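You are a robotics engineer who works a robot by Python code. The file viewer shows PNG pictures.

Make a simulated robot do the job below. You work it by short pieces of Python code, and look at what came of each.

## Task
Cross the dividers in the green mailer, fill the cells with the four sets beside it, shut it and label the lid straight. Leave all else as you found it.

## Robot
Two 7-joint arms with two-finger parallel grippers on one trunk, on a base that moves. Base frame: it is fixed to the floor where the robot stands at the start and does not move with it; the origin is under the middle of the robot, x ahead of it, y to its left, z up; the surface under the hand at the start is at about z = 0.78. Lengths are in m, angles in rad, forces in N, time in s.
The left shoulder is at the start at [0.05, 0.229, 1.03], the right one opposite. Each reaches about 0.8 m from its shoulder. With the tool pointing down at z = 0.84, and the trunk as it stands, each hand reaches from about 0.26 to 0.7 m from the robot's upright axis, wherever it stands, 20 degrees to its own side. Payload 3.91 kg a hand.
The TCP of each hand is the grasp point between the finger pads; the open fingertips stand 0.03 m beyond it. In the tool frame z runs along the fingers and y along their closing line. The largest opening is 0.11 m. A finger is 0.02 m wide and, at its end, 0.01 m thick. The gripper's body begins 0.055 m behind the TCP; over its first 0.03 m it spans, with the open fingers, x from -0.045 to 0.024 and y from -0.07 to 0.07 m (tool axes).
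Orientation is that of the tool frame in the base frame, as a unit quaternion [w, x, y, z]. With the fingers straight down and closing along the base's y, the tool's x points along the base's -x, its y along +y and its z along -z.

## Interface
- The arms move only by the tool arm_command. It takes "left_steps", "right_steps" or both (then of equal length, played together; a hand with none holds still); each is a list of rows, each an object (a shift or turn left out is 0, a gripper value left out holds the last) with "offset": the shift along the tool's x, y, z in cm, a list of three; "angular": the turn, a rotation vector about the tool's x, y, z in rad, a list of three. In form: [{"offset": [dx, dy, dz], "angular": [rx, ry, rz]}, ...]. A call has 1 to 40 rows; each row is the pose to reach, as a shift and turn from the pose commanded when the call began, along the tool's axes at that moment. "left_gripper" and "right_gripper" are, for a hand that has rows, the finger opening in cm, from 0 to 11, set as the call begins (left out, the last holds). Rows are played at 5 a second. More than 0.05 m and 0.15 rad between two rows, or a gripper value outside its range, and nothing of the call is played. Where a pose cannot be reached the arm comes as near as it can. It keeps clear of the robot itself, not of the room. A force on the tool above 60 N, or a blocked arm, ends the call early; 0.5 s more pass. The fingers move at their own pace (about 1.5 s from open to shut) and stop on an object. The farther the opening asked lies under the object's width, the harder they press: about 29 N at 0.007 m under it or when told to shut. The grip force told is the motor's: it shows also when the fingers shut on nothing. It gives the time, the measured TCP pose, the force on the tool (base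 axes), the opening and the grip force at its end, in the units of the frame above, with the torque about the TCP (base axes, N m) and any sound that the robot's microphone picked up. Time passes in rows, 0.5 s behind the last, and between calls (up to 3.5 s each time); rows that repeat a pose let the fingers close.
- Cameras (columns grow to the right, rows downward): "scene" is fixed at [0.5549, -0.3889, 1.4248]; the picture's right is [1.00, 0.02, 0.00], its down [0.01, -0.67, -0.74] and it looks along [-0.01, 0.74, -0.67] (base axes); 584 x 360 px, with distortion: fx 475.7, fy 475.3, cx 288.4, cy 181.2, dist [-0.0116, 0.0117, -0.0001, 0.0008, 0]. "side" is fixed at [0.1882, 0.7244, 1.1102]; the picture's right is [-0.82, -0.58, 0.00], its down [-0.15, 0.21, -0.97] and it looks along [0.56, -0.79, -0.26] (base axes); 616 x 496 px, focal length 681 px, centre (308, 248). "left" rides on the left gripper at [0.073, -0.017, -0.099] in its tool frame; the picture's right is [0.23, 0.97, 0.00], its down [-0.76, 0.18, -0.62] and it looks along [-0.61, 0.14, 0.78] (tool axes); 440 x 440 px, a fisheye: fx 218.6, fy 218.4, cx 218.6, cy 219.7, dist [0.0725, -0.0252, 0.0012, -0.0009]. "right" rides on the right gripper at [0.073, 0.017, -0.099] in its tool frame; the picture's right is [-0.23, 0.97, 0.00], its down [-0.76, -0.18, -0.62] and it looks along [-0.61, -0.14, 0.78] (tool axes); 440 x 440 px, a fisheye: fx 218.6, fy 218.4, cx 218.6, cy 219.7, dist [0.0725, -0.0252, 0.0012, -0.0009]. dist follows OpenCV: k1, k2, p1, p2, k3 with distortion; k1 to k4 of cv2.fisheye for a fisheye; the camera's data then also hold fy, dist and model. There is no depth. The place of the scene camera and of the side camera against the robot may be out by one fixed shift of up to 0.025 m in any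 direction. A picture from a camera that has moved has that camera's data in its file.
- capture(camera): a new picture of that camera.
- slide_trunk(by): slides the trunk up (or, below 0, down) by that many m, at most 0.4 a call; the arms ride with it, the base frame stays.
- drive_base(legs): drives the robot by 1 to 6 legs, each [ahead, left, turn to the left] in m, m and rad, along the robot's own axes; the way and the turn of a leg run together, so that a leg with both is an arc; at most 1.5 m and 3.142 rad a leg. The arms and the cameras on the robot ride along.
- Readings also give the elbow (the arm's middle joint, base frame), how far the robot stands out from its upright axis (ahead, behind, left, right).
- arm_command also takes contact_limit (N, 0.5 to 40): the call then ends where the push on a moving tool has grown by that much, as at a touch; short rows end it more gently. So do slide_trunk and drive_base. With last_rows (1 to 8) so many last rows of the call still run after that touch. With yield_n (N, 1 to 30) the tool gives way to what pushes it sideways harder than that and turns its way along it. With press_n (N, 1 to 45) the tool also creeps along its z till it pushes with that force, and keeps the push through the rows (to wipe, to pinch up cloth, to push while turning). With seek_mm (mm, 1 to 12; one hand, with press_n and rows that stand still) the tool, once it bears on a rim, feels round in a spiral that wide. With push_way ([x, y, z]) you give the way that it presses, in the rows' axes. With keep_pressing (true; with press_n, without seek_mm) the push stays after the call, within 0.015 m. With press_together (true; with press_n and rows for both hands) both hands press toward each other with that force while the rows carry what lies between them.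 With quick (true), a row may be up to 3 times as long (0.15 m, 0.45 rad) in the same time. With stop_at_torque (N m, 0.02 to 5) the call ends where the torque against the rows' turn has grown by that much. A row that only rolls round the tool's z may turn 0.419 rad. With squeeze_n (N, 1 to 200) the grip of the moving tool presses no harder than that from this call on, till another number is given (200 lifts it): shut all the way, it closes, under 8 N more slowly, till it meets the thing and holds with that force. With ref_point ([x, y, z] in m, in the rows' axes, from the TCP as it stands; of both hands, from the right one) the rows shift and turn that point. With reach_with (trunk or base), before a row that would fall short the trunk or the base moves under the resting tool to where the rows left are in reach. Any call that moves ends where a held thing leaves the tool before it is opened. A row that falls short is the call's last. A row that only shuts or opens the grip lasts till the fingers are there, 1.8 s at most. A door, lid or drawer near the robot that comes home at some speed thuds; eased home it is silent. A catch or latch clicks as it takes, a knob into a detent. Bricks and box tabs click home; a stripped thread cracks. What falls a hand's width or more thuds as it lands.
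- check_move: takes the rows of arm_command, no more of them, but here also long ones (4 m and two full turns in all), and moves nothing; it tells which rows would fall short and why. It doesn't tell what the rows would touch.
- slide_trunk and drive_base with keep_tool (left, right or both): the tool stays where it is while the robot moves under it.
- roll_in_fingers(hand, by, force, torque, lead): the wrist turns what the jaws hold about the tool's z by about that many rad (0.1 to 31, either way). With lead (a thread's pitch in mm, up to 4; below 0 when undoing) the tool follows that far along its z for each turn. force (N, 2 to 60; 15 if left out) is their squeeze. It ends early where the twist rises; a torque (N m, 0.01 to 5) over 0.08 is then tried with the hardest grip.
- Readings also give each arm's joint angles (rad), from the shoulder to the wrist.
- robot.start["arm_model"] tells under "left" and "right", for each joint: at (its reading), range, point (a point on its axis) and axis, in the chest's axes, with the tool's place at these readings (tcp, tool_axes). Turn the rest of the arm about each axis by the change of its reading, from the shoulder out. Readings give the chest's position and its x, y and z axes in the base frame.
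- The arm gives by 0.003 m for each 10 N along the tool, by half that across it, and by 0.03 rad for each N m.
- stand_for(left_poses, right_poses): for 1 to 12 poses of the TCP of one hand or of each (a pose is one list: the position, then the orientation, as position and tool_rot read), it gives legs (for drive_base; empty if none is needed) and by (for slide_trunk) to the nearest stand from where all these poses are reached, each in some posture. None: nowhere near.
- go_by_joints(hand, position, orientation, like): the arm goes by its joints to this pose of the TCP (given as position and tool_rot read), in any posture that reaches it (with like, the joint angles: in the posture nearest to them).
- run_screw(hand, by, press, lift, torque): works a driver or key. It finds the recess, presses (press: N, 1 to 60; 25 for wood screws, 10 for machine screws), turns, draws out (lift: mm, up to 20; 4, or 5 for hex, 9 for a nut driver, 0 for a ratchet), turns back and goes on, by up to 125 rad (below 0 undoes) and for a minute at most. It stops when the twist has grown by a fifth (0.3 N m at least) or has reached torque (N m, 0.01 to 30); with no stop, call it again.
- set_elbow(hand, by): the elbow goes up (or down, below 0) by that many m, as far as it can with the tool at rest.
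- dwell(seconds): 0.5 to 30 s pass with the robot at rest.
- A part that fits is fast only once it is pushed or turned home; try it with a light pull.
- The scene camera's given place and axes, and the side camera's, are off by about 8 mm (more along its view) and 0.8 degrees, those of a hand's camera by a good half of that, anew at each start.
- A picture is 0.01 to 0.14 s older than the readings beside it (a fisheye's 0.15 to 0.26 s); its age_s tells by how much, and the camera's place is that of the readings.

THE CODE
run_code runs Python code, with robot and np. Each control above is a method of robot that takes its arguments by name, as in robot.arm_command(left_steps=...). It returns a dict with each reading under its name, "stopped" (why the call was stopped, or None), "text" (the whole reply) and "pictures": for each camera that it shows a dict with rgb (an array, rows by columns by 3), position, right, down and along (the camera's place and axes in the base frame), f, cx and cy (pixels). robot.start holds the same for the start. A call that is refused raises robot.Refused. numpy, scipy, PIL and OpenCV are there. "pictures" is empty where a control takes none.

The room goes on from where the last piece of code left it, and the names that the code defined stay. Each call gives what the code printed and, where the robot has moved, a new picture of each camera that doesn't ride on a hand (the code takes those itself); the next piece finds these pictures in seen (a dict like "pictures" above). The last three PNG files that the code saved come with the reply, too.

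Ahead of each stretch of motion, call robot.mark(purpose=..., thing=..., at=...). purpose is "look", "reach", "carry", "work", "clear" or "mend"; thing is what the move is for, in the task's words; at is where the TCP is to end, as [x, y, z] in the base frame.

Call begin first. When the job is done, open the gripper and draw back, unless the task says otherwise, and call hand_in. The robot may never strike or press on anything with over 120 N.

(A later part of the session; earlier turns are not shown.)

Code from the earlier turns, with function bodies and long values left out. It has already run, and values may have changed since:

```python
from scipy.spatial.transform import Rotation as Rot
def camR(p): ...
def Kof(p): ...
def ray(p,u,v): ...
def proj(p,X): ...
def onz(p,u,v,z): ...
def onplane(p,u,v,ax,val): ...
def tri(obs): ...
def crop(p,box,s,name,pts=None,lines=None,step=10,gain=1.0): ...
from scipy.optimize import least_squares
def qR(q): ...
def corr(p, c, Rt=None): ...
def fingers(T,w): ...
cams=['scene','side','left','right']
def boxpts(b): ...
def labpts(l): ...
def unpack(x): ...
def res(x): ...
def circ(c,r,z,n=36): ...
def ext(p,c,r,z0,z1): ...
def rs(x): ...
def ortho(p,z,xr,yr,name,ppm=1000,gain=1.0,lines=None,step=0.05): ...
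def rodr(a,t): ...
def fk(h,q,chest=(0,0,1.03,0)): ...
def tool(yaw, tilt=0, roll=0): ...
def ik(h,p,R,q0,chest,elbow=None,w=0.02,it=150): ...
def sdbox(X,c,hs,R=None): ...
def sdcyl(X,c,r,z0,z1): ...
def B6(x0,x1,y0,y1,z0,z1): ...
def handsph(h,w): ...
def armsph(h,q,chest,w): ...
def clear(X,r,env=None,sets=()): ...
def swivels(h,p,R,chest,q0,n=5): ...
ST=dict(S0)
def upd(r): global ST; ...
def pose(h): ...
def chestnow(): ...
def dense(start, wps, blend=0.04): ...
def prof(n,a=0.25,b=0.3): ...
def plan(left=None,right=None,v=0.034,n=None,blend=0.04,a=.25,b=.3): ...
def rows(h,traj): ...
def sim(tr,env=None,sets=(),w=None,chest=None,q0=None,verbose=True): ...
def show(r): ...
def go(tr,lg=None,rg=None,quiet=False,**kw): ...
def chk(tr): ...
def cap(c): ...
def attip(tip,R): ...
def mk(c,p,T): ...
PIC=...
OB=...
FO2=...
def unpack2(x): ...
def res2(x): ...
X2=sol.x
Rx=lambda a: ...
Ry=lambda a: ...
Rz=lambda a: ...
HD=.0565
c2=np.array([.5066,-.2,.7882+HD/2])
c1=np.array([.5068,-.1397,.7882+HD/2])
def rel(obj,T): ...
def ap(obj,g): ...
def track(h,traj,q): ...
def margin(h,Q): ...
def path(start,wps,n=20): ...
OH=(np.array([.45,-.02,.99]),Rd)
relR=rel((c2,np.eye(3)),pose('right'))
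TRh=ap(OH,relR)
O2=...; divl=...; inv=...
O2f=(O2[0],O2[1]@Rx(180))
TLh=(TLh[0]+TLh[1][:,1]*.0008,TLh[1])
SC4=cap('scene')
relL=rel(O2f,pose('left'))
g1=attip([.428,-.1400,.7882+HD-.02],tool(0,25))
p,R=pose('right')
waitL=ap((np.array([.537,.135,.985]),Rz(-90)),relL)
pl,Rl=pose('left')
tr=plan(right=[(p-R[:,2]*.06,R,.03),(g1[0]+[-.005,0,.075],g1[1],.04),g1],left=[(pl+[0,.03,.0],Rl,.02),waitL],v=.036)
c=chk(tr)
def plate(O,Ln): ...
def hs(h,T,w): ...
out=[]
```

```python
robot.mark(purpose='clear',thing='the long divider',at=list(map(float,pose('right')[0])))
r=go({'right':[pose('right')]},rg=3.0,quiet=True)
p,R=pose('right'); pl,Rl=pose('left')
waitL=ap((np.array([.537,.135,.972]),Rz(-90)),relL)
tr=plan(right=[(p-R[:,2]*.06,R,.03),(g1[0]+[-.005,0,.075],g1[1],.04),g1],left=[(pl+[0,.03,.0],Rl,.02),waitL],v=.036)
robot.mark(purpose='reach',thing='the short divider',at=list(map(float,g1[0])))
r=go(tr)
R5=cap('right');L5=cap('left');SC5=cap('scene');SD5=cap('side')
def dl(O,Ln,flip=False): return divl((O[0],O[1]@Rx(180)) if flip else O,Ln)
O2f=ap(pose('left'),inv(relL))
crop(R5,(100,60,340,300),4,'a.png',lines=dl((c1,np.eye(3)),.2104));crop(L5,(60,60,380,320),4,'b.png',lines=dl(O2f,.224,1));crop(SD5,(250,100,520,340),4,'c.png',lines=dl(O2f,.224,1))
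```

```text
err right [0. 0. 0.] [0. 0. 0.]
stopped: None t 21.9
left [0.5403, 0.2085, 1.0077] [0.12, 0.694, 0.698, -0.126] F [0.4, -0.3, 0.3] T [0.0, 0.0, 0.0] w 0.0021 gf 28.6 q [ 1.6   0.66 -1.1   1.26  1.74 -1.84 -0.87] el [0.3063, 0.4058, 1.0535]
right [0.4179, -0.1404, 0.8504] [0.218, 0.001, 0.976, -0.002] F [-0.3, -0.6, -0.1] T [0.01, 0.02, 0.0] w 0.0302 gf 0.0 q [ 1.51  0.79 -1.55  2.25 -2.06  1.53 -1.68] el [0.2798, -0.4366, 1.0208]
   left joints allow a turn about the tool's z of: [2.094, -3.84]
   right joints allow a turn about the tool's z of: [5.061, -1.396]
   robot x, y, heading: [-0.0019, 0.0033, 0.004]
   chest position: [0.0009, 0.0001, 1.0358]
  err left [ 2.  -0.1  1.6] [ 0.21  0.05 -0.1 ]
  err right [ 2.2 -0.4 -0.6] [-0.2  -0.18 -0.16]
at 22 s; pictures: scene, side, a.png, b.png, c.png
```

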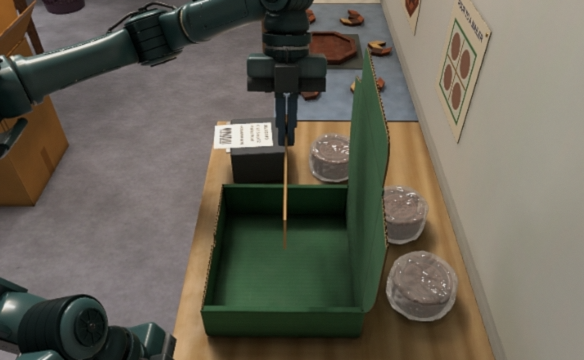

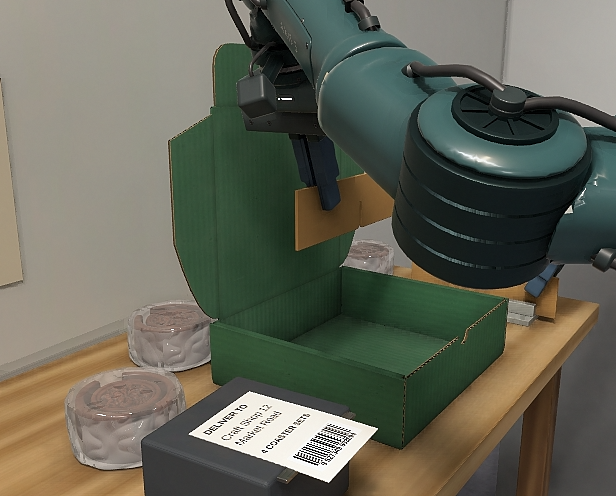

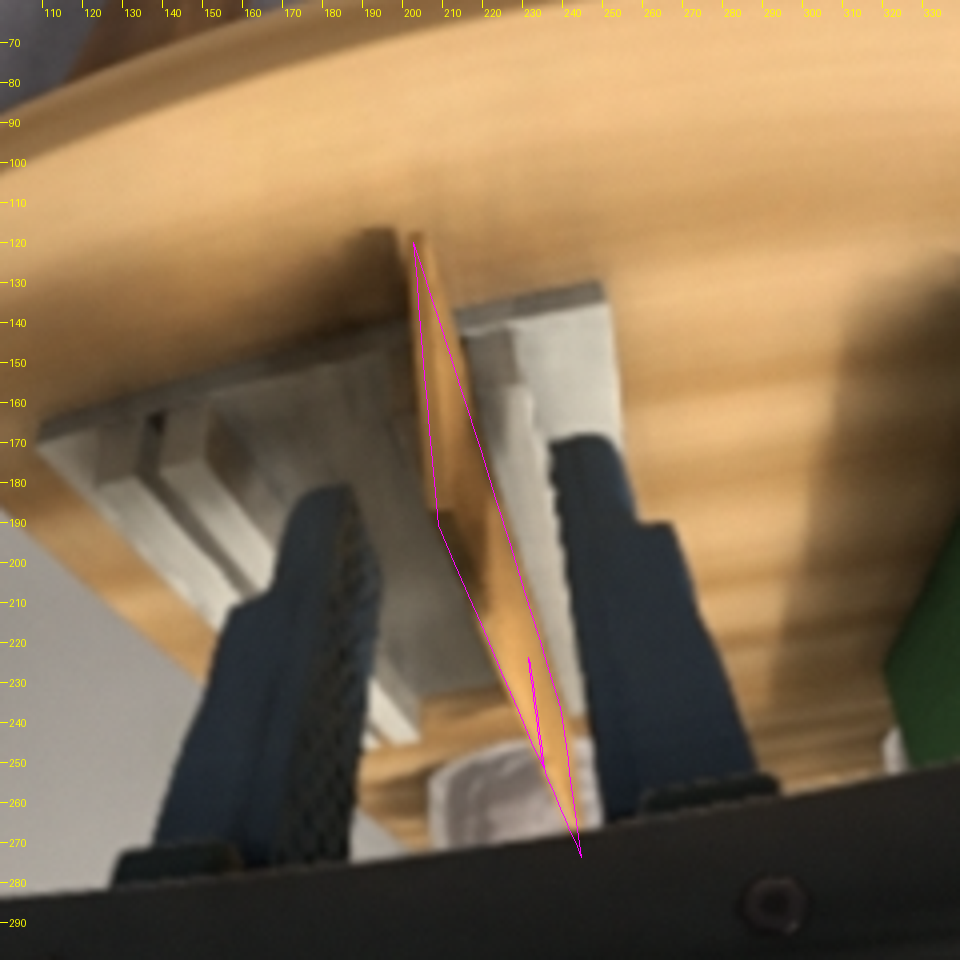

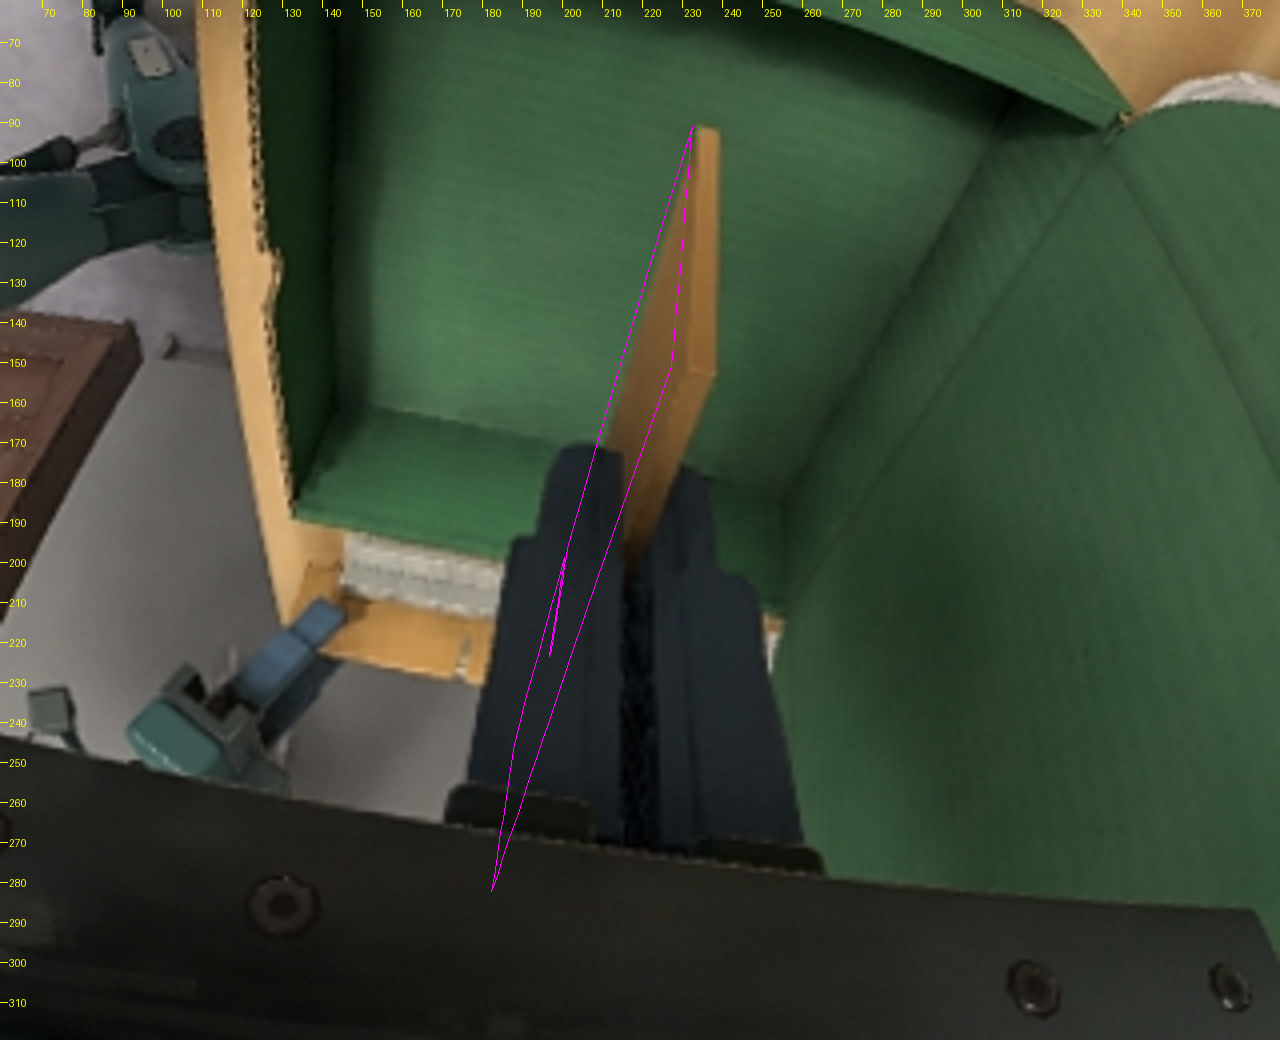

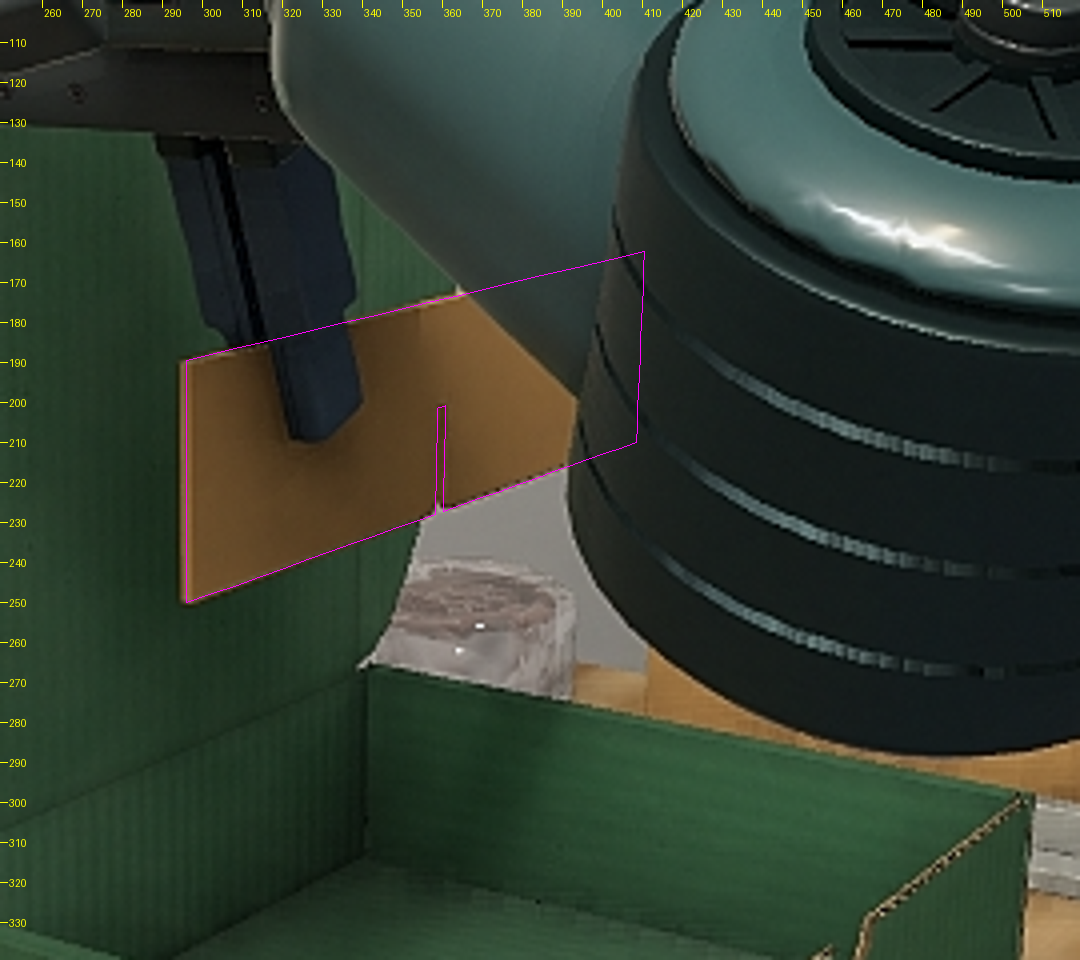

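```python
def planar(g):
    # make the held plate coincide with the tool's y=0 plane (g: tool pose in plate frame)
    p,R=g; y=R[:,1]; t=np.array([0,np.sign(y[1]),0.]); ax=np.cross(y,t); R2=Rot.from_rotvec(ax).as_matrix()@R
    return (np.array([p[0],0,p[2]]),R2)
print(relL[0]); relL=planar(relL)
r=go({'right':[pose('right')]},rg=0,quiet=True)
relR=rel((c1,Rz(0.2)),pose('right')); print(relR[0],ST['right_gripper_width']); relR=planar(relR)
p,R=pose('right')
BX,BY=.537,.1212
hov1=ap((np.array([BX,BY,.858+HD/2]),np.eye(3)),relR)
tr=plan(right=[(p+[0,0,.085],R,.04),(hov1[0]+[-.004,-.05,.012],hov1[1],.04),hov1],v=.034)
q=sim(tr,sets='ABCD'); c=chk(tr)
print([clear(plate(ap(T,inv(relR)),.2104),np.zeros(36))[:2] for T in tr['right']])
if 'every row' in c['text'] and ST['right_gripper_width']>.0015:
    robot.mark(purpose='carry',thing='the short divider',at=list(map(float,hov1[0])))
    r=go(tr)
    R6=cap('right');L6=cap('left');SC6=cap('scene');SD6=cap('side')
    O1=ap(pose('right'),inv(relR)); O2f=ap(pose('left'),inv(relL))
    def boxl(b,t=.003,s=.009):
        cx,cy,yaw,D,W,zt,H=b; M=rodr([0,0,1],yaw); f=lambda a,bb,z:np.array([cx,cy,0])+M@np.array([a,bb,z])
        rc=lambda d,w,z:[f(-d/2,-w/2,z),f(d/2,-w/2,z),f(d/2,w/2,z),f(-d/2,w/2,z),f(-d/2,-w/2,z)]
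        return [rc(D,W,zt+H),rc(D-2*t,W-2*s,zt+H),rc(D-2*t,W-2*s,zt+t)]
    LL=dl(O1,.2104)+dl(O2f,.224,1)+boxl(X2[24:31])
    crop(R6,(20,60,420,320),3.5,'a.png',lines=LL,gain=1.3);crop(L6,(60,20,380,280),4,'b.png',lines=LL,gain=1.3);crop(SC6,(170,100,400,345),5,'c.png',lines=LL,gain=1.3)
```

```text
[-0.0736  0.0013  0.0341]
  err right [ 1.1  0.7 -0.4] [0.09 0.   0.14]
[-0.0878  0.0003  0.0335] 0.002
n 15 clear {'right': (0.0394, 'table', 1, 0)} arms (0.0882, 14) ikerr {'right': 0.0} {'right': array([ 1.68, -0.1 , -1.5 ,  1.49, -1.91,  1.64, -1.58])}
every row is in reach
[(0.0065, 'table'), (0.0193, 'table'), (0.0407, 'table'), (0.067, 'table'), (0.069, 'wings'), (0.0429, 'wings'), (0.0214, 'wings'), (0.0172, 'wings'), (0.0133, 'wings2'), (0.0093, 'lid'), (0.0057, 'wings2'), (0.0033, 'lid'), (0.0019, 'lid'), (0.0011, 'wings2'), (0.0008, 'lid')]
stopped: None t 26.2
left [0.5402, 0.2084, 1.0077] [0.121, 0.693, 0.699, -0.125] F [0.3, 0.1, -0.1] T [-0.03, -0.01, -0.02] w 0.0021 gf 28.8 q [ 1.6   0.66 -1.1   1.26  1.74 -1.84 -0.87] el [0.3063, 0.4058, 1.0535]
right [0.4474, 0.1203, 0.9179] [0.218, 0.0, 0.976, -0.001] F [0.7, 0.3, -0.2] T [-0.03, 0.02, -0.02] w 0.002 gf 28.4 q [ 1.68 -0.1  -1.51  1.49 -1.9   1.64 -1.57] el [0.3544, -0.1782, 1.0706]
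   right joints allow a turn about the tool's z of: [4.712, -1.396]
   robot x, y, heading: [-0.0019, 0.0033, 0.004]
   chest position: [0.0008, 0.0002, 1.0358]
  err right [-1.8 -0.9 -1.9] [-0.11 -0.   -0.02]
at 26 s; pictures: scene, side, a.png, b.png, c.png
```

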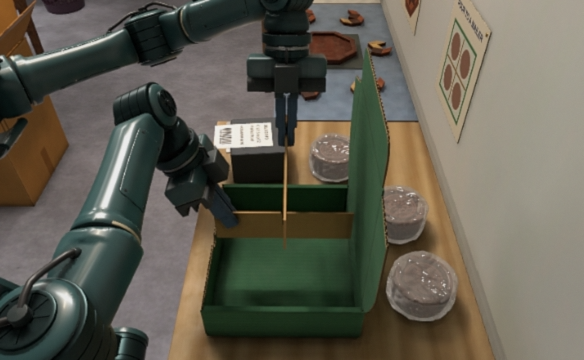

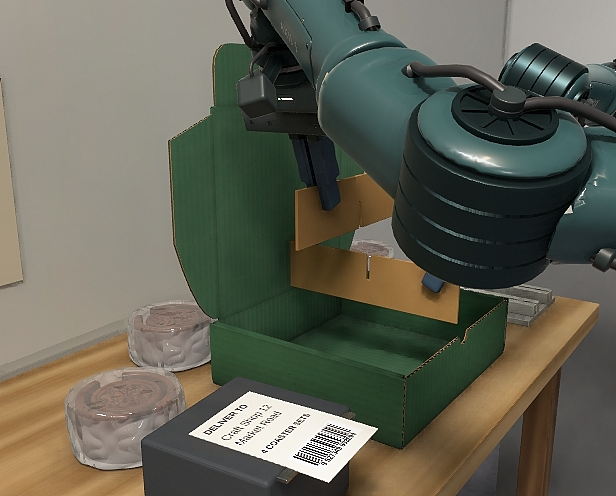

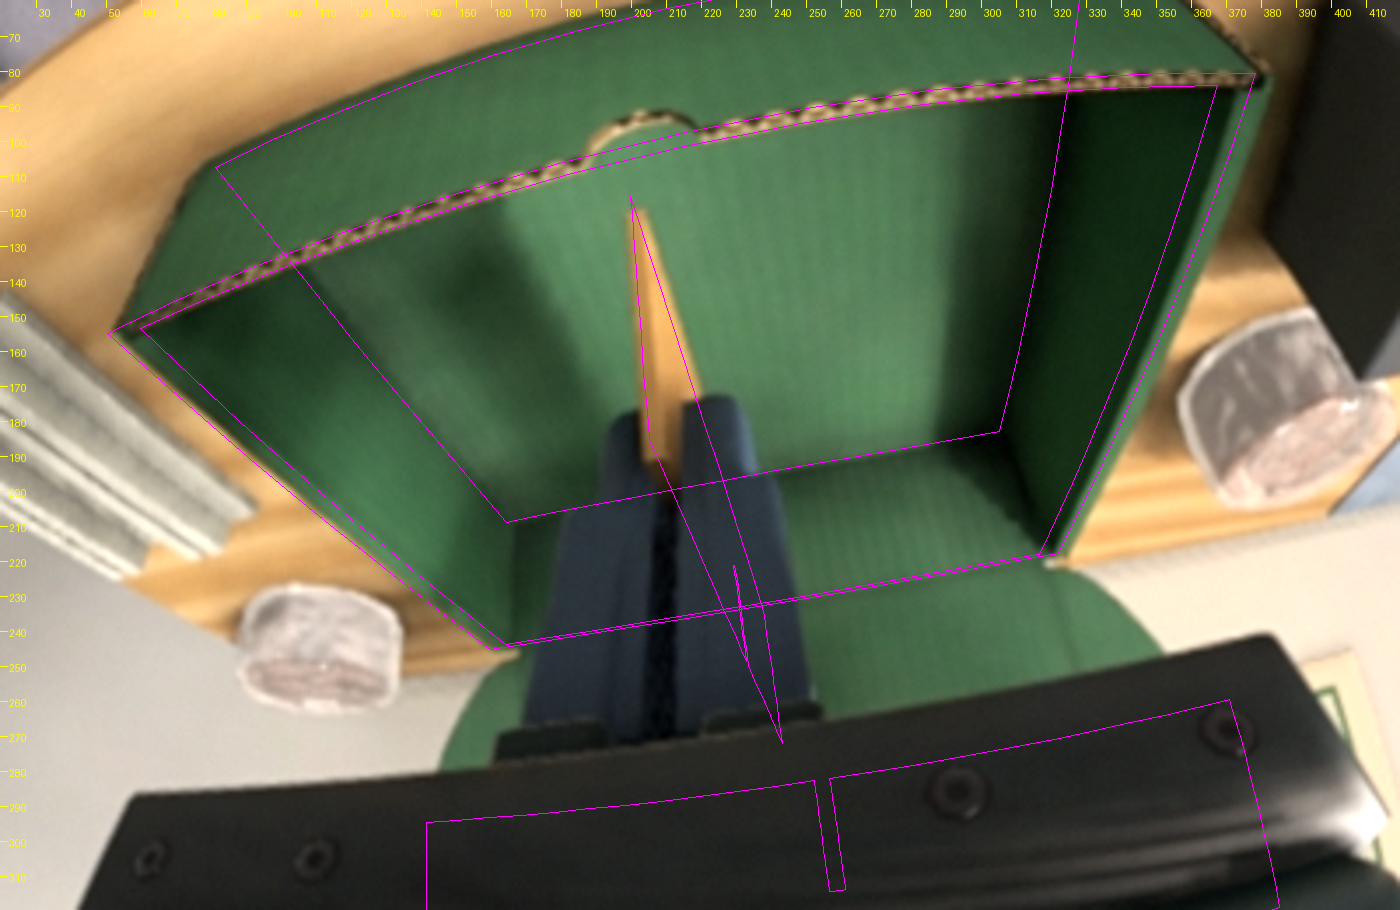

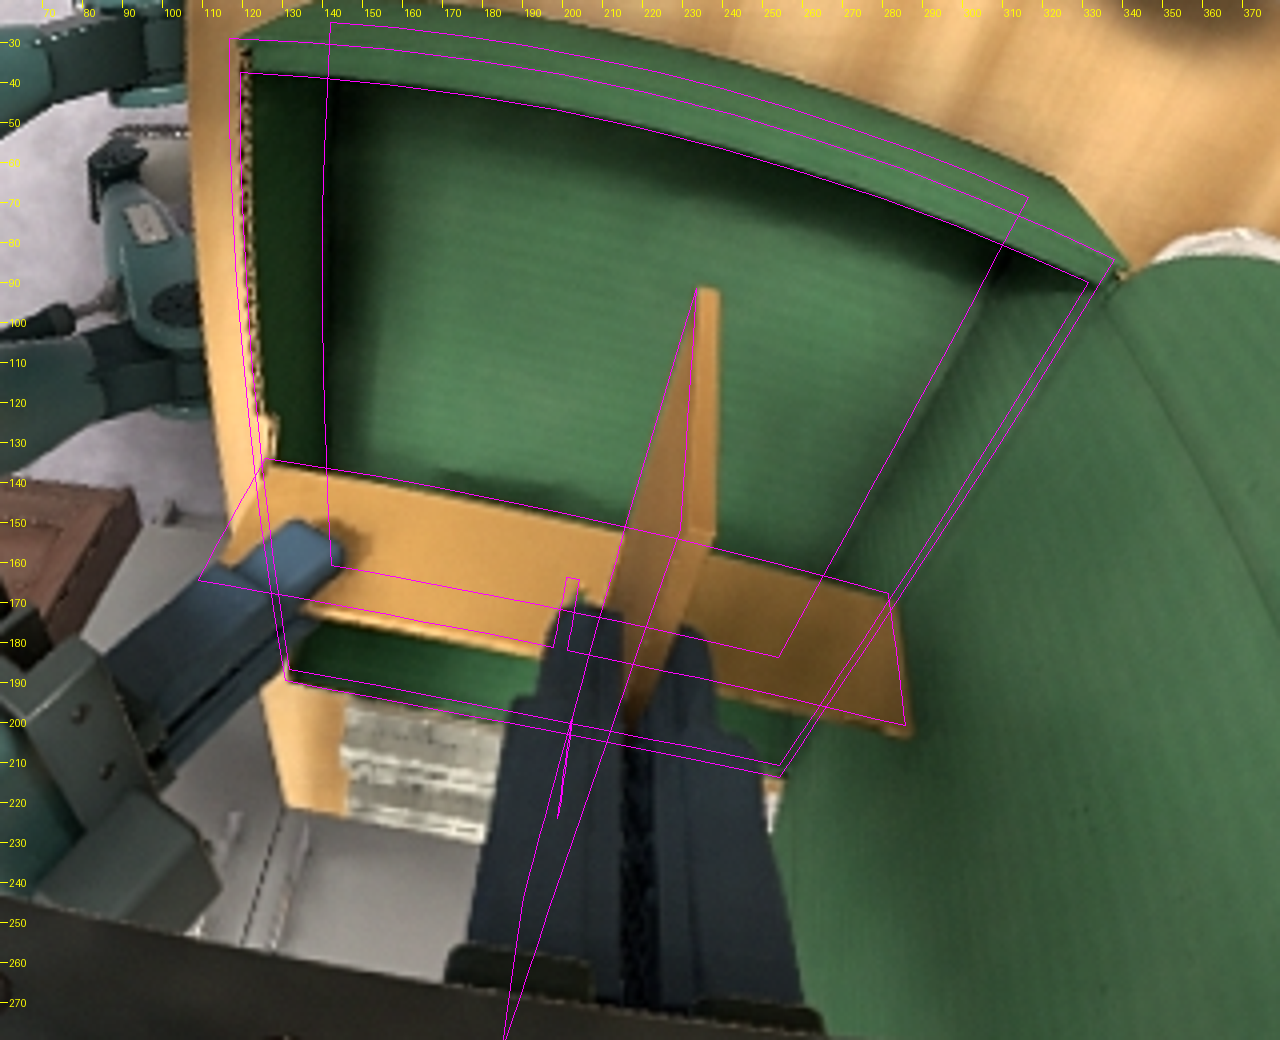

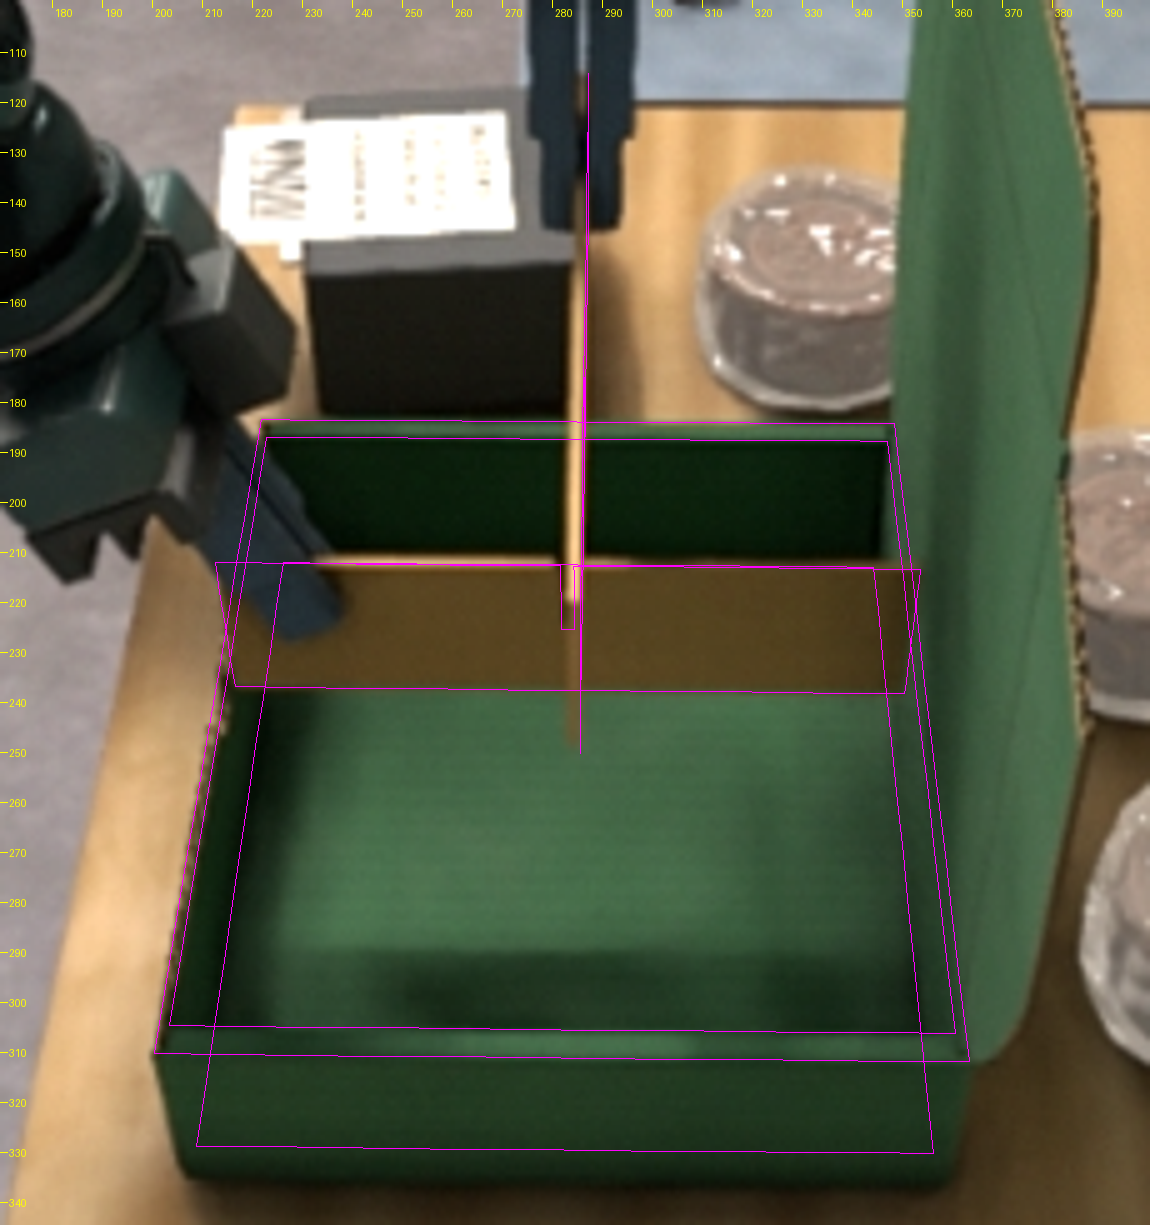

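```python
crop(SD6,(280,165,480,335),7,'a.png',gain=1.3)
crop(L6,(100,20,350,220),5.5,'b.png',gain=1.4)
crop(SC6,(260,105,365,255),9,'c.png',gain=1.6)
```

```text
at 26 s; pictures: a.png, b.png, c.png
```

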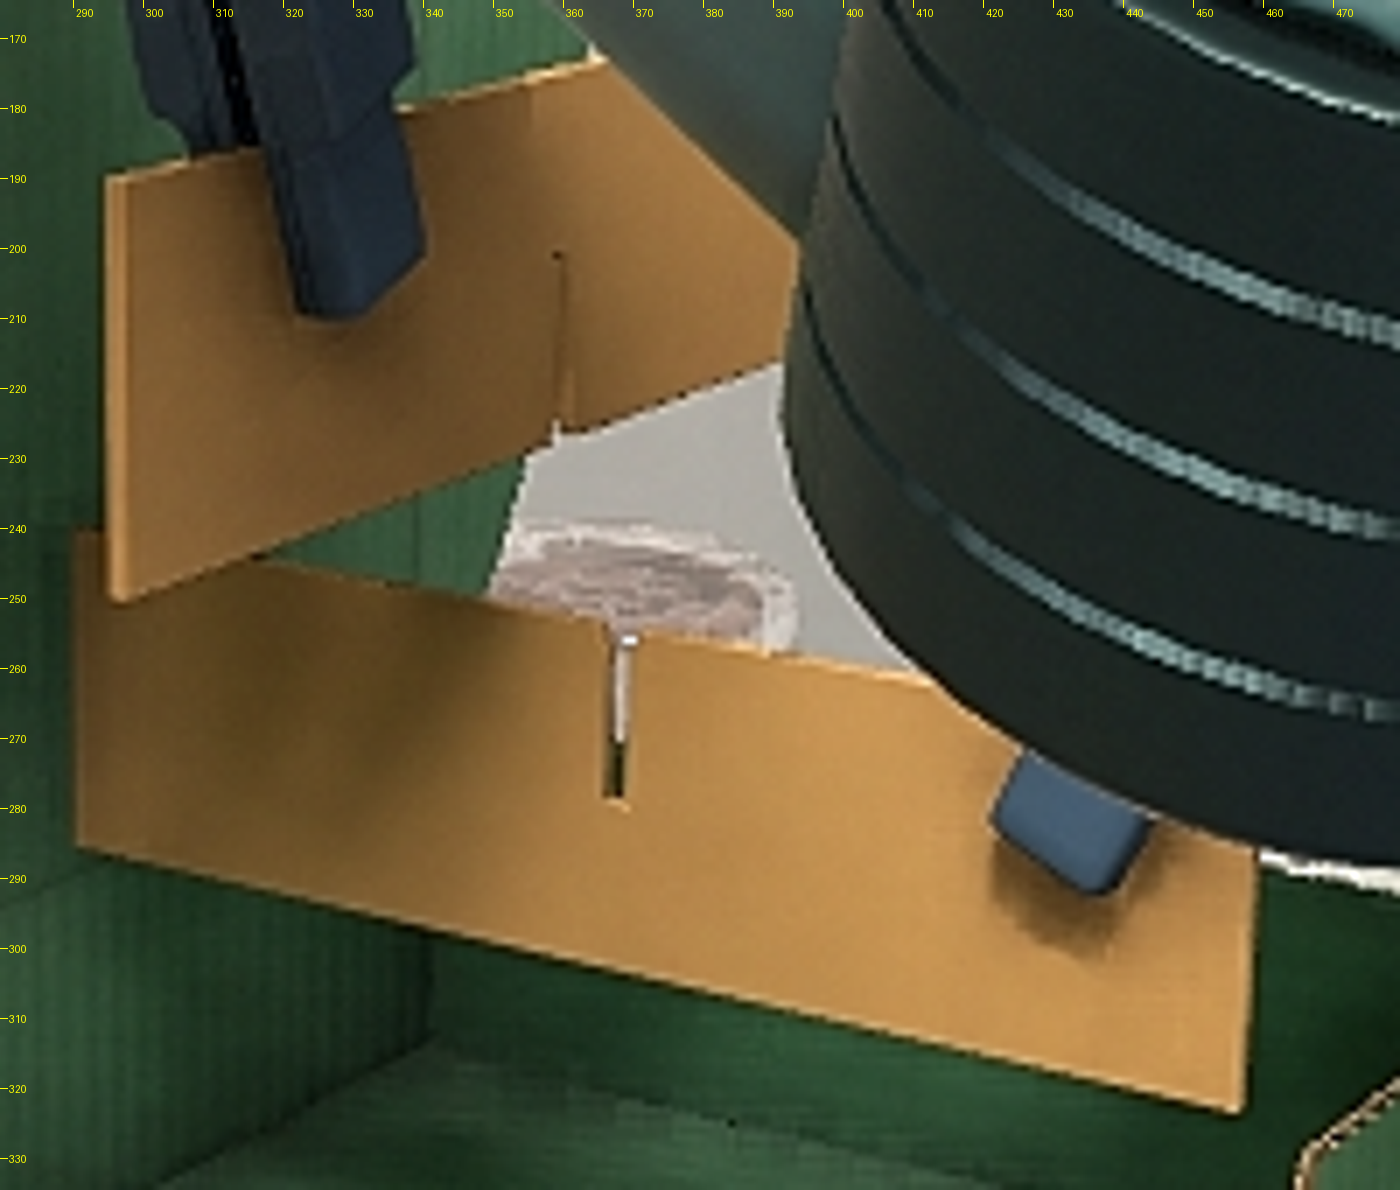

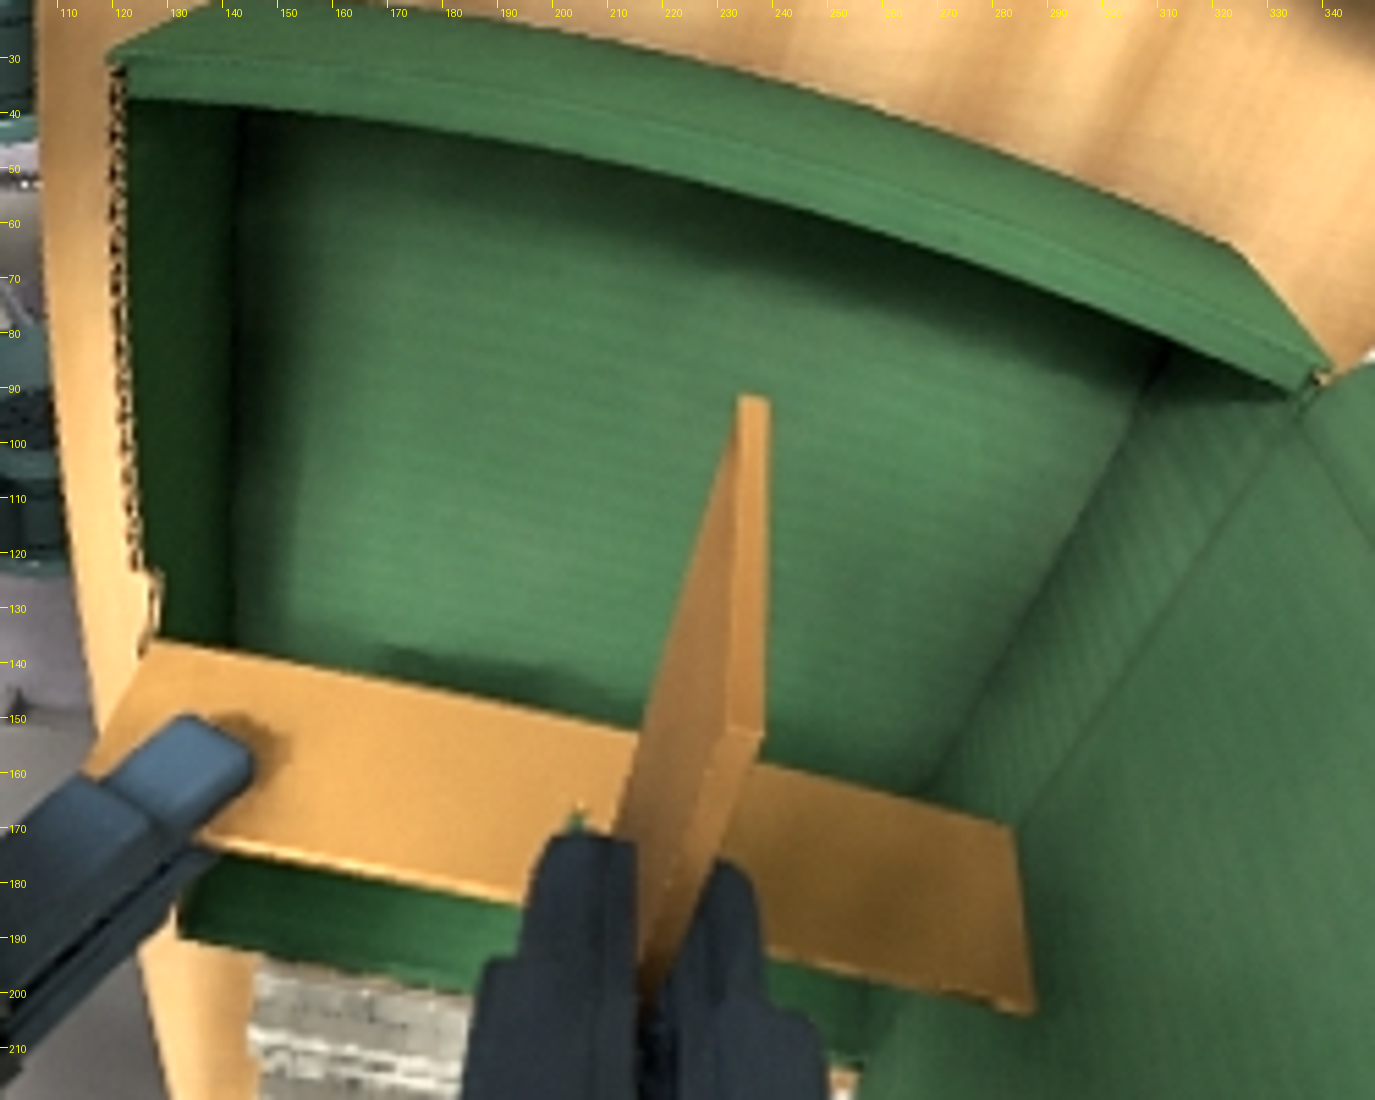

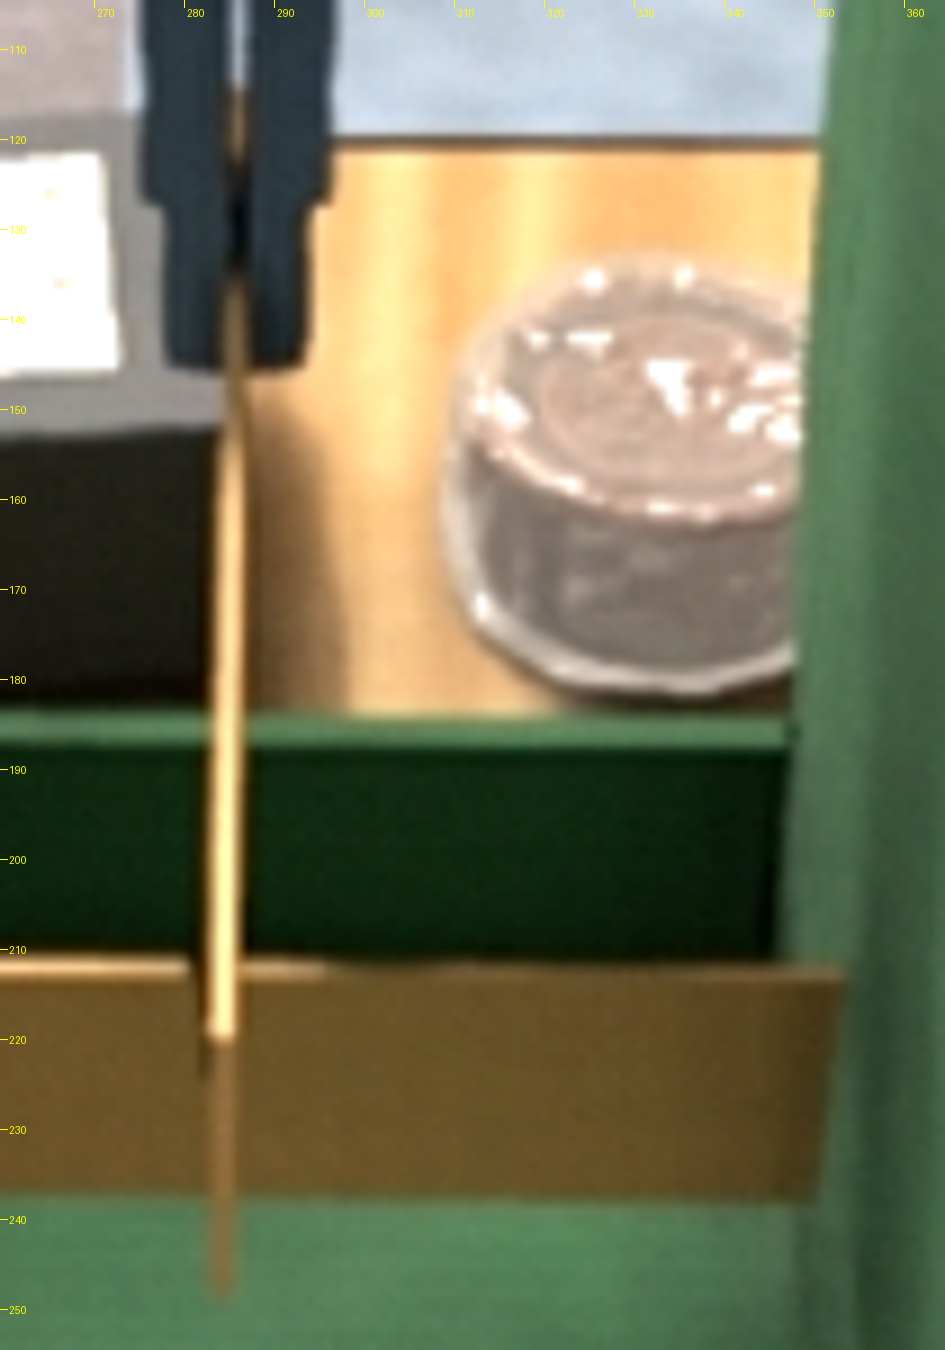

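```python
PIC.update({'L6':L6,'R6':R6})
TL6,TR6=pose('left'),pose('right')
OB3=list(OB)+[('L6','FLt',118.7,29,1),('L6','BLt',341.8,85.7,1),('L6','BLb',323.5,63.7,1),('L6','FRt',131.3,190,1),('L6','BRt',255.5,213.5,1),
('R6','FLt',382,81,1.2),('R6','FRt',50.5,154.5,1),('R6','BLt',322.5,218.7,1),('R6','BRt',159,245,1.2),('R6','BLi',306,182.5,1),('R6','BRi',166,209.5,1),('side','BRi',341,313,1),('L6','BLi',311,82,1.5)]
HO=[('side',1,(1,1,-1),290.3,285.7),('side',1,(-1,1,-1),456,323.3),('side',1,(1,0,1),290.3,240.3),('side',1,(0,0,0),367.3,279.2),('side',1,(0,0,1),368.2,254),
('L6',1,(-1,1,-1),126.8,136),('L6',1,(1,1,-1),283.7,170),('L6',1,(1,0,1),287.5,203),('scene',1,(1,0,1),353.6,212.3),('scene',1,(1,-1,-1),350.2,238.3),('R6',1,(-1,0,-1),200.8,119.3),('R6',1,(-1,0,1),205,190.5),
('side',2,(-1,0,1),296,189.7),('side',2,(-1,0,-1),296.6,250.2),('side',2,(0,0,0),359.3,200.7),('side',2,(0,0,-1),359.2,227),('L6',2,(-1,0,-1),236.5,91.7),('L6',2,(-1,0,1),235,152.3),
('scene',2,(1,0,1),284.1,220),('scene',2,(1,0,-1),284.2,249.3),('scene',2,(-1,0,1),286,114.3)]
HP=['left','right','L1','R1','L6','R6']
def pert(O,d): return (O[0]+O[1]@d[:3],O[1]@Rot.from_rotvec(d[3:]).as_matrix())
O1_0=ap(TR6,inv(relR));O2_0=ap(TL6,inv(relL))
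def unpack3(x):
    C,Q,pts=unpack2(x[:55])
    for i,k in enumerate(HP): Q[k+'_f']=Q[k]; Q[k]=corr(Q[k],x[68+6*i:74+6*i])
    cx,cy,yaw,D,W,zt,H=x[24:31]; M=rodr([0,0,1],yaw)
    for n,s in(('BLi',1),('BRi',-1)): pts[n]=np.array([cx,cy,zt+.003])+M@np.array([D/2-.003,s*(W/2-x[67]),0])
    return C,Q,pts,{1:pert(O1_0,x[55:61]),2:pert(O2_0,x[61:67])}
def res3(x):
    C,Q,pts,O=unpack3(x); r=[]
    for c,k,u,v,s in OB3: r+=list((proj(Q[c],pts[k])[0]-[u,v])/s)
    for c,i,s,u,v in HO:
        X=O[i][0]+O[i][1]@(np.array(s)*[x[47 if i==1 else 52]/2,.0015,x[44]/2]); r+=list((proj(Q[c+'_f' if (c,i) in(('L6',2),('R6',1)) else c],X)[0]-[u,v])/(.4 if c in('side','scene') else .7))
    tz,hw,hy=x[39:42]
    for c,(t,R),w,sx,sy,out,u,v in FO2:
        r+=list((proj(Q.get(c+'_f',Q[c]),t+R@np.array([sx*hw,sy*(w/2+hy+out*0.009),tz]))[0]-[u,v])/1.3)
    for c in cams:
        s=(0.012,0.012) if c in('scene','side') else (0.004,0.008)
        r+=list(C[c][:3]/s[0])+list(C[c][3:]/s[1])
    r+=[(tz-.03)/.003,(hw-.01)/.001,hy/.001,x[49]/.002,x[54]/.002,(x[67]-.009)/.002]
    r+=list(x[55:67]/np.tile([.002,.0008,.002,.004,.008,.004],2))+list(x[68:]/np.tile([.0007]*3+[.002]*3,len(HP)))
    return np.array(r)
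sol=least_squares(res3,np.r_[X2,np.zeros(12),.009,np.zeros(6*len(HP))],x_scale=0.01,loss='soft_l1'); X3=sol.x
CC,QQ,pts,OO=unpack3(X3); print(sol.cost,len(sol.fun)); print(CC); print('box',X3[24:31],X3[67]); print('label',X3[31:37]); print(X3[37:45]);print(X3[45:50],X3[50:55]);print(X3[55:61],X3[61:67])
for i in OO: print(i,OO[i][0],Rot.from_matrix(OO[i][1]@(np.eye(3) if i==1 else Rz(-90)).T).as_rotvec()*57.3)
print(X3[68:].reshape(-1,6)); n=2*len(OB3); print(sol.fun[n-26:n+2*len(HO)].round(1))
```

```text
64.66825419314625 320
{'scene': array([-0.0003,  0.0186,  0.0061, -0.0066,  0.0058, -0.0034]), 'side': array([-0.0073,  0.0141,  0.0031,  0.0032,  0.0047, -0.    ]), 'left': array([-0.0035,  0.0035,  0.0067, -0.0097, -0.0026, -0.0039]), 'right': array([-0.0041, -0.0003,  0.0036, -0.0042, -0.0022, -0.0107])}
box [0.5367 0.1212 0.001  0.2267 0.2589 0.7818 0.0677] 0.009753968129967887
label [0.4499 0.3866 0.8554 0.0883 0.1152 0.0765]
[ 0.3714  0.5382  0.0296  0.0097  0.0008 -0.2564  0.7879  0.0564]
[ 0.507  -0.1404  0.2103  0.0023 -0.0002] [ 0.5069 -0.2005  0.2244  0.0015  0.0003]
[ 0.0017 -0.0003  0.0012 -0.0003  0.0044  0.0002] [-0.0001  0.0003  0.0007 -0.0014 -0.004  -0.0036]
1 [0.5369 0.1199 0.8855] [-0.1306  0.252  -0.0154]
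2 [0.5408 0.135  0.9741] [-0.022   0.4824  0.2189]
[[ 0.0005  0.0005  0.0003  0.0009 -0.0009 -0.0002]
 [ 0.0003  0.0001  0.0003  0.0009 -0.0005 -0.    ]
 [-0.0001  0.0003 -0.0002  0.0001  0.0002  0.0005]
 [-0.0001 -0.0004  0.0001 -0.0005  0.0001  0.0001]
 [-0.0003  0.0004 -0.0004  0.0008  0.0006 -0.0004]
 [ 0.0002 -0.0004 -0.0004 -0.0007  0.0001 -0.0002]]
[-0.2 -0.1 -1.2  0.3 -0.4  0.7 -0.1  0.5 -0.2  1.3 -1.7 -0.1  0.2  0.1  0.2 -0.5  1.1  0.3 -0.5  0.8 -0.5 -0.7 -1.2  0.1  4.9 -7.6 -0.7  1.1 -0.3
  0.   0.  -0.8  1.  -1.6  0.  -0.6  0.1 -1.2 -0.1 -1.5  0.4 -0.1 -0.2  1.2  0.3 -0.3 -1.1 -0.1  0.6 -0.5 -0.   0.5 -0.1 -0.5 -0.1  0.2 -0.8  0.
 -0.3  0.3 -1.1 -0.1 -0.1 -0.   0.   0.2  1.  -0.4]
at 26 s; pictures: none, as the robot has not moved
```

```python
relR=rel(OO[1],pose('right')); relL=rel(OO[2],pose('left')); HD=.0564
BX,BY,ZF=.538,.1212,.7848
t1=ap((np.array([BX,BY,ZF+HD/2+.003]),np.eye(3)),relR)
t2=ap((np.array([BX,BY,ZF+HD*1.5+.012]),Rz(-90)),relL)
p,R=pose('right')
tr=plan(right=[(t1[0]+[0,0,.045],t1[1],.02),t1],left=[t2],n=11,b=.5)
q=sim(tr,sets='ABCD'); c=chk(tr)
if 'every row' in c['text']:
    robot.mark(purpose='carry',thing='the short divider, into the mailer',at=list(map(float,t1[0]-[0,0,.003])))
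    r=go(tr)
    t1b=(t1[0]-[0,0,.007],t1[1])
    r=go(plan(right=[t1b],n=4,a=0,b=0),contact_limit=2.0)
    O1=ap(pose('right'),inv(relR)); O2f=ap(pose('left'),inv(relL)); print(O1[0],O2f[0])
    R7=cap('right');L7=cap('left');SC7=cap('scene');SD7=cap('side')
    LL=dl(O1,.2103)+dl(O2f,.2244,1)
    crop(R7,(130,150,330,290),7,'a.png',gain=1.3);crop(SD7,(280,220,480,370),7,'b.png',gain=1.3);crop(SC7,(240,150,340,300),8,'c.png',gain=1.6)
```

```text
n 11 clear {'left': (0.0434, 'flap', 88, 0), 'right': (0.0085, 'front', 48, 10)} arms (0.0693, 10) ikerr {'left': 0.0001, 'right': 0.0001} {'left': array([ 1.42,  0.71, -1.14,  1.41,  1.68, -1.65, -0.87]), 'right': array([ 1.57, -0.1 , -1.62,  1.51, -2.01,  1.54, -1.52])}
every row is in reach
stopped: None t 28.8
left [0.5377, 0.1946, 0.9141] [0.123, 0.694, 0.699, -0.122] F [1.0, 0.2, -0.6] T [0.02, -0.02, 0.01] w 0.0021 gf 29.0 q [ 1.41  0.7  -1.12  1.41  1.66 -1.66 -0.86] el [0.2958, 0.4138, 1.0046]
right [0.4486, 0.1224, 0.8501] [0.219, 0.001, 0.976, 0.004] F [-0.4, -0.1, 0.4] T [-0.02, 0.0, -0.01] w 0.002 gf 28.8 q [ 1.58 -0.1  -1.62  1.51 -2.    1.54 -1.52] el [0.3567, -0.1816, 1.0388]
   left joints allow a turn about the tool's z of: [2.094, -3.84]
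   right joints allow a turn about the tool's z of: [5.061, -1.571]
   robot x, y, heading: [-0.0019, 0.0033, 0.004]
   chest position: [0.0008, 0.0001, 1.0358]
  err left [ 0.3  0.  -1. ] [0.07 0.07 0.21]
  err right [0.2 0.9 2.1] [ 0.45  0.14 -0.  ]
Traceback (most recent call last):
  File "code27", line 13, in <module>
    r=go(plan(right=[t1b],n=4,a=0,b=0),contact_limit=2.0)
         ~~~~^^^^^^^^^^^^^^^^^^^^^^^^^
  File "code14", line 33, in plan
    return {h:[f(u*L) for u in prof(n,a,b)] for h,(f,L) in F.items()}
                               ~~~~^^^^^^^
  File "code14", line 27, in prof
    t=(np.arange(400)+.5)/400; v=np.minimum(1,np.minimum(t/a if a else 1,(1-t)/b if b else 1)); c=np.r_[0,np.cumsum(v)]; c/=c[-1]
                                                                                                                         ^^^^^^^^
numpy._core._exceptions._UFuncOutputCastingError: Cannot cast ufunc 'divide' output from dtype('float64') to dtype('int64') with casting rule 'same_kind'
at 29 s; pictures: scene, side
```

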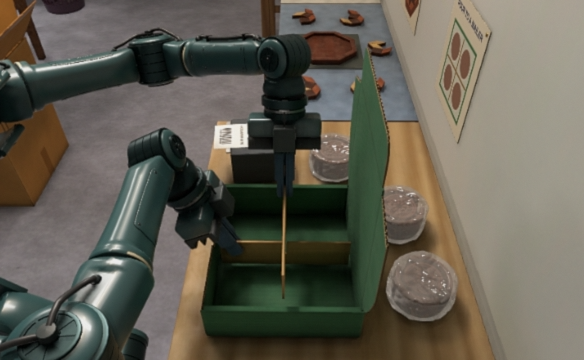

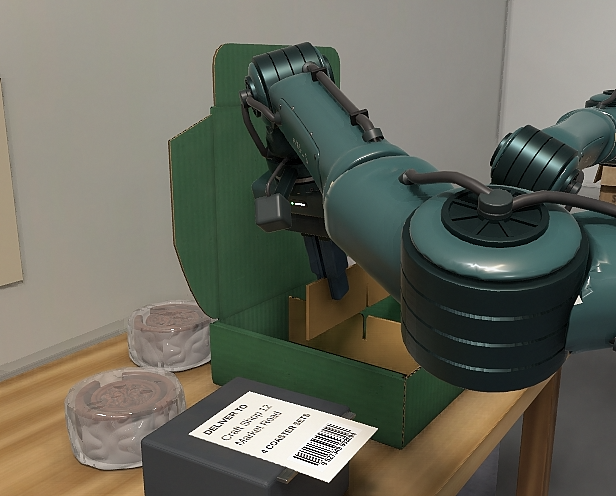

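```python
def prof(n,a=0.25,b=0.3):
    t=(np.arange(400)+.5)/400; v=np.minimum(1.,np.minimum(t/max(a,1e-6),(1-t)/max(b,1e-6))); c=np.r_[0.,np.cumsum(v)]; c/=c[-1]
    return np.interp(np.arange(1,n+1)/n,np.linspace(0,1,401),c)
t1b=(t1[0]-[0,0,.005],t1[1])
r=go(plan(right=[t1b],n=5,a=0,b=0),contact_limit=2.0)
O1=ap(pose('right'),inv(relR)); O2f=ap(pose('left'),inv(relL)); print(O1[0],O2f[0])
R7=cap('right');L7=cap('left');SC7=cap('scene');SD7=cap('side')
LL=dl(O1,.2103)+dl(O2f,.2244,1)
crop(R7,(130,150,330,290),7,'a.png',gain=1.3,lines=LL);crop(SD7,(320,270,410,350),12,'b.png',gain=1.3);crop(SC7,(250,190,320,305),10,'c.png',gain=1.6)
```

```text
stopped: stopped in row 5 (right hand): the force on the tool changed by as much as was asked; the commanded pose now lies on the row's line, as far along as the tool got t 30.4
left [0.5377, 0.1948, 0.9143] [0.123, 0.694, 0.699, -0.122] F [0.0, -0.3, 0.3] T [-0.01, -0.02, -0.01] w 0.0021 gf 29.7 q [ 1.41  0.7  -1.12  1.41  1.66 -1.67 -0.86] el [0.2958, 0.4138, 1.0046]
right [0.4482, 0.121, 0.8455] [0.222, 0.001, 0.975, -0.001] F [0.8, -0.2, 0.4] T [0.0, 0.02, -0.03] w 0.002 gf 29.5 q [ 1.57 -0.1  -1.63  1.51 -2.01  1.53 -1.51] el [0.3565, -0.1806, 1.0332]
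   right joints allow a turn about the tool's z of: [4.887, -1.571]
   robot x, y, heading: [-0.0019, 0.0033, 0.004]
   chest position: [0.0008, 0.0001, 1.0357]
   stopped in row 5 (right hand): the force on the tool changed by as much as was asked; the commanded pose now lies on the row's line, as far along as the tool got
  err right [-0.2 -0.5  2.5] [-0.11 -0.22 -0.13]
[0.5379 0.1205 0.8138] [0.5385 0.1215 0.8805]
at 30 s; pictures: scene, side, a.png, b.png, c.png
```

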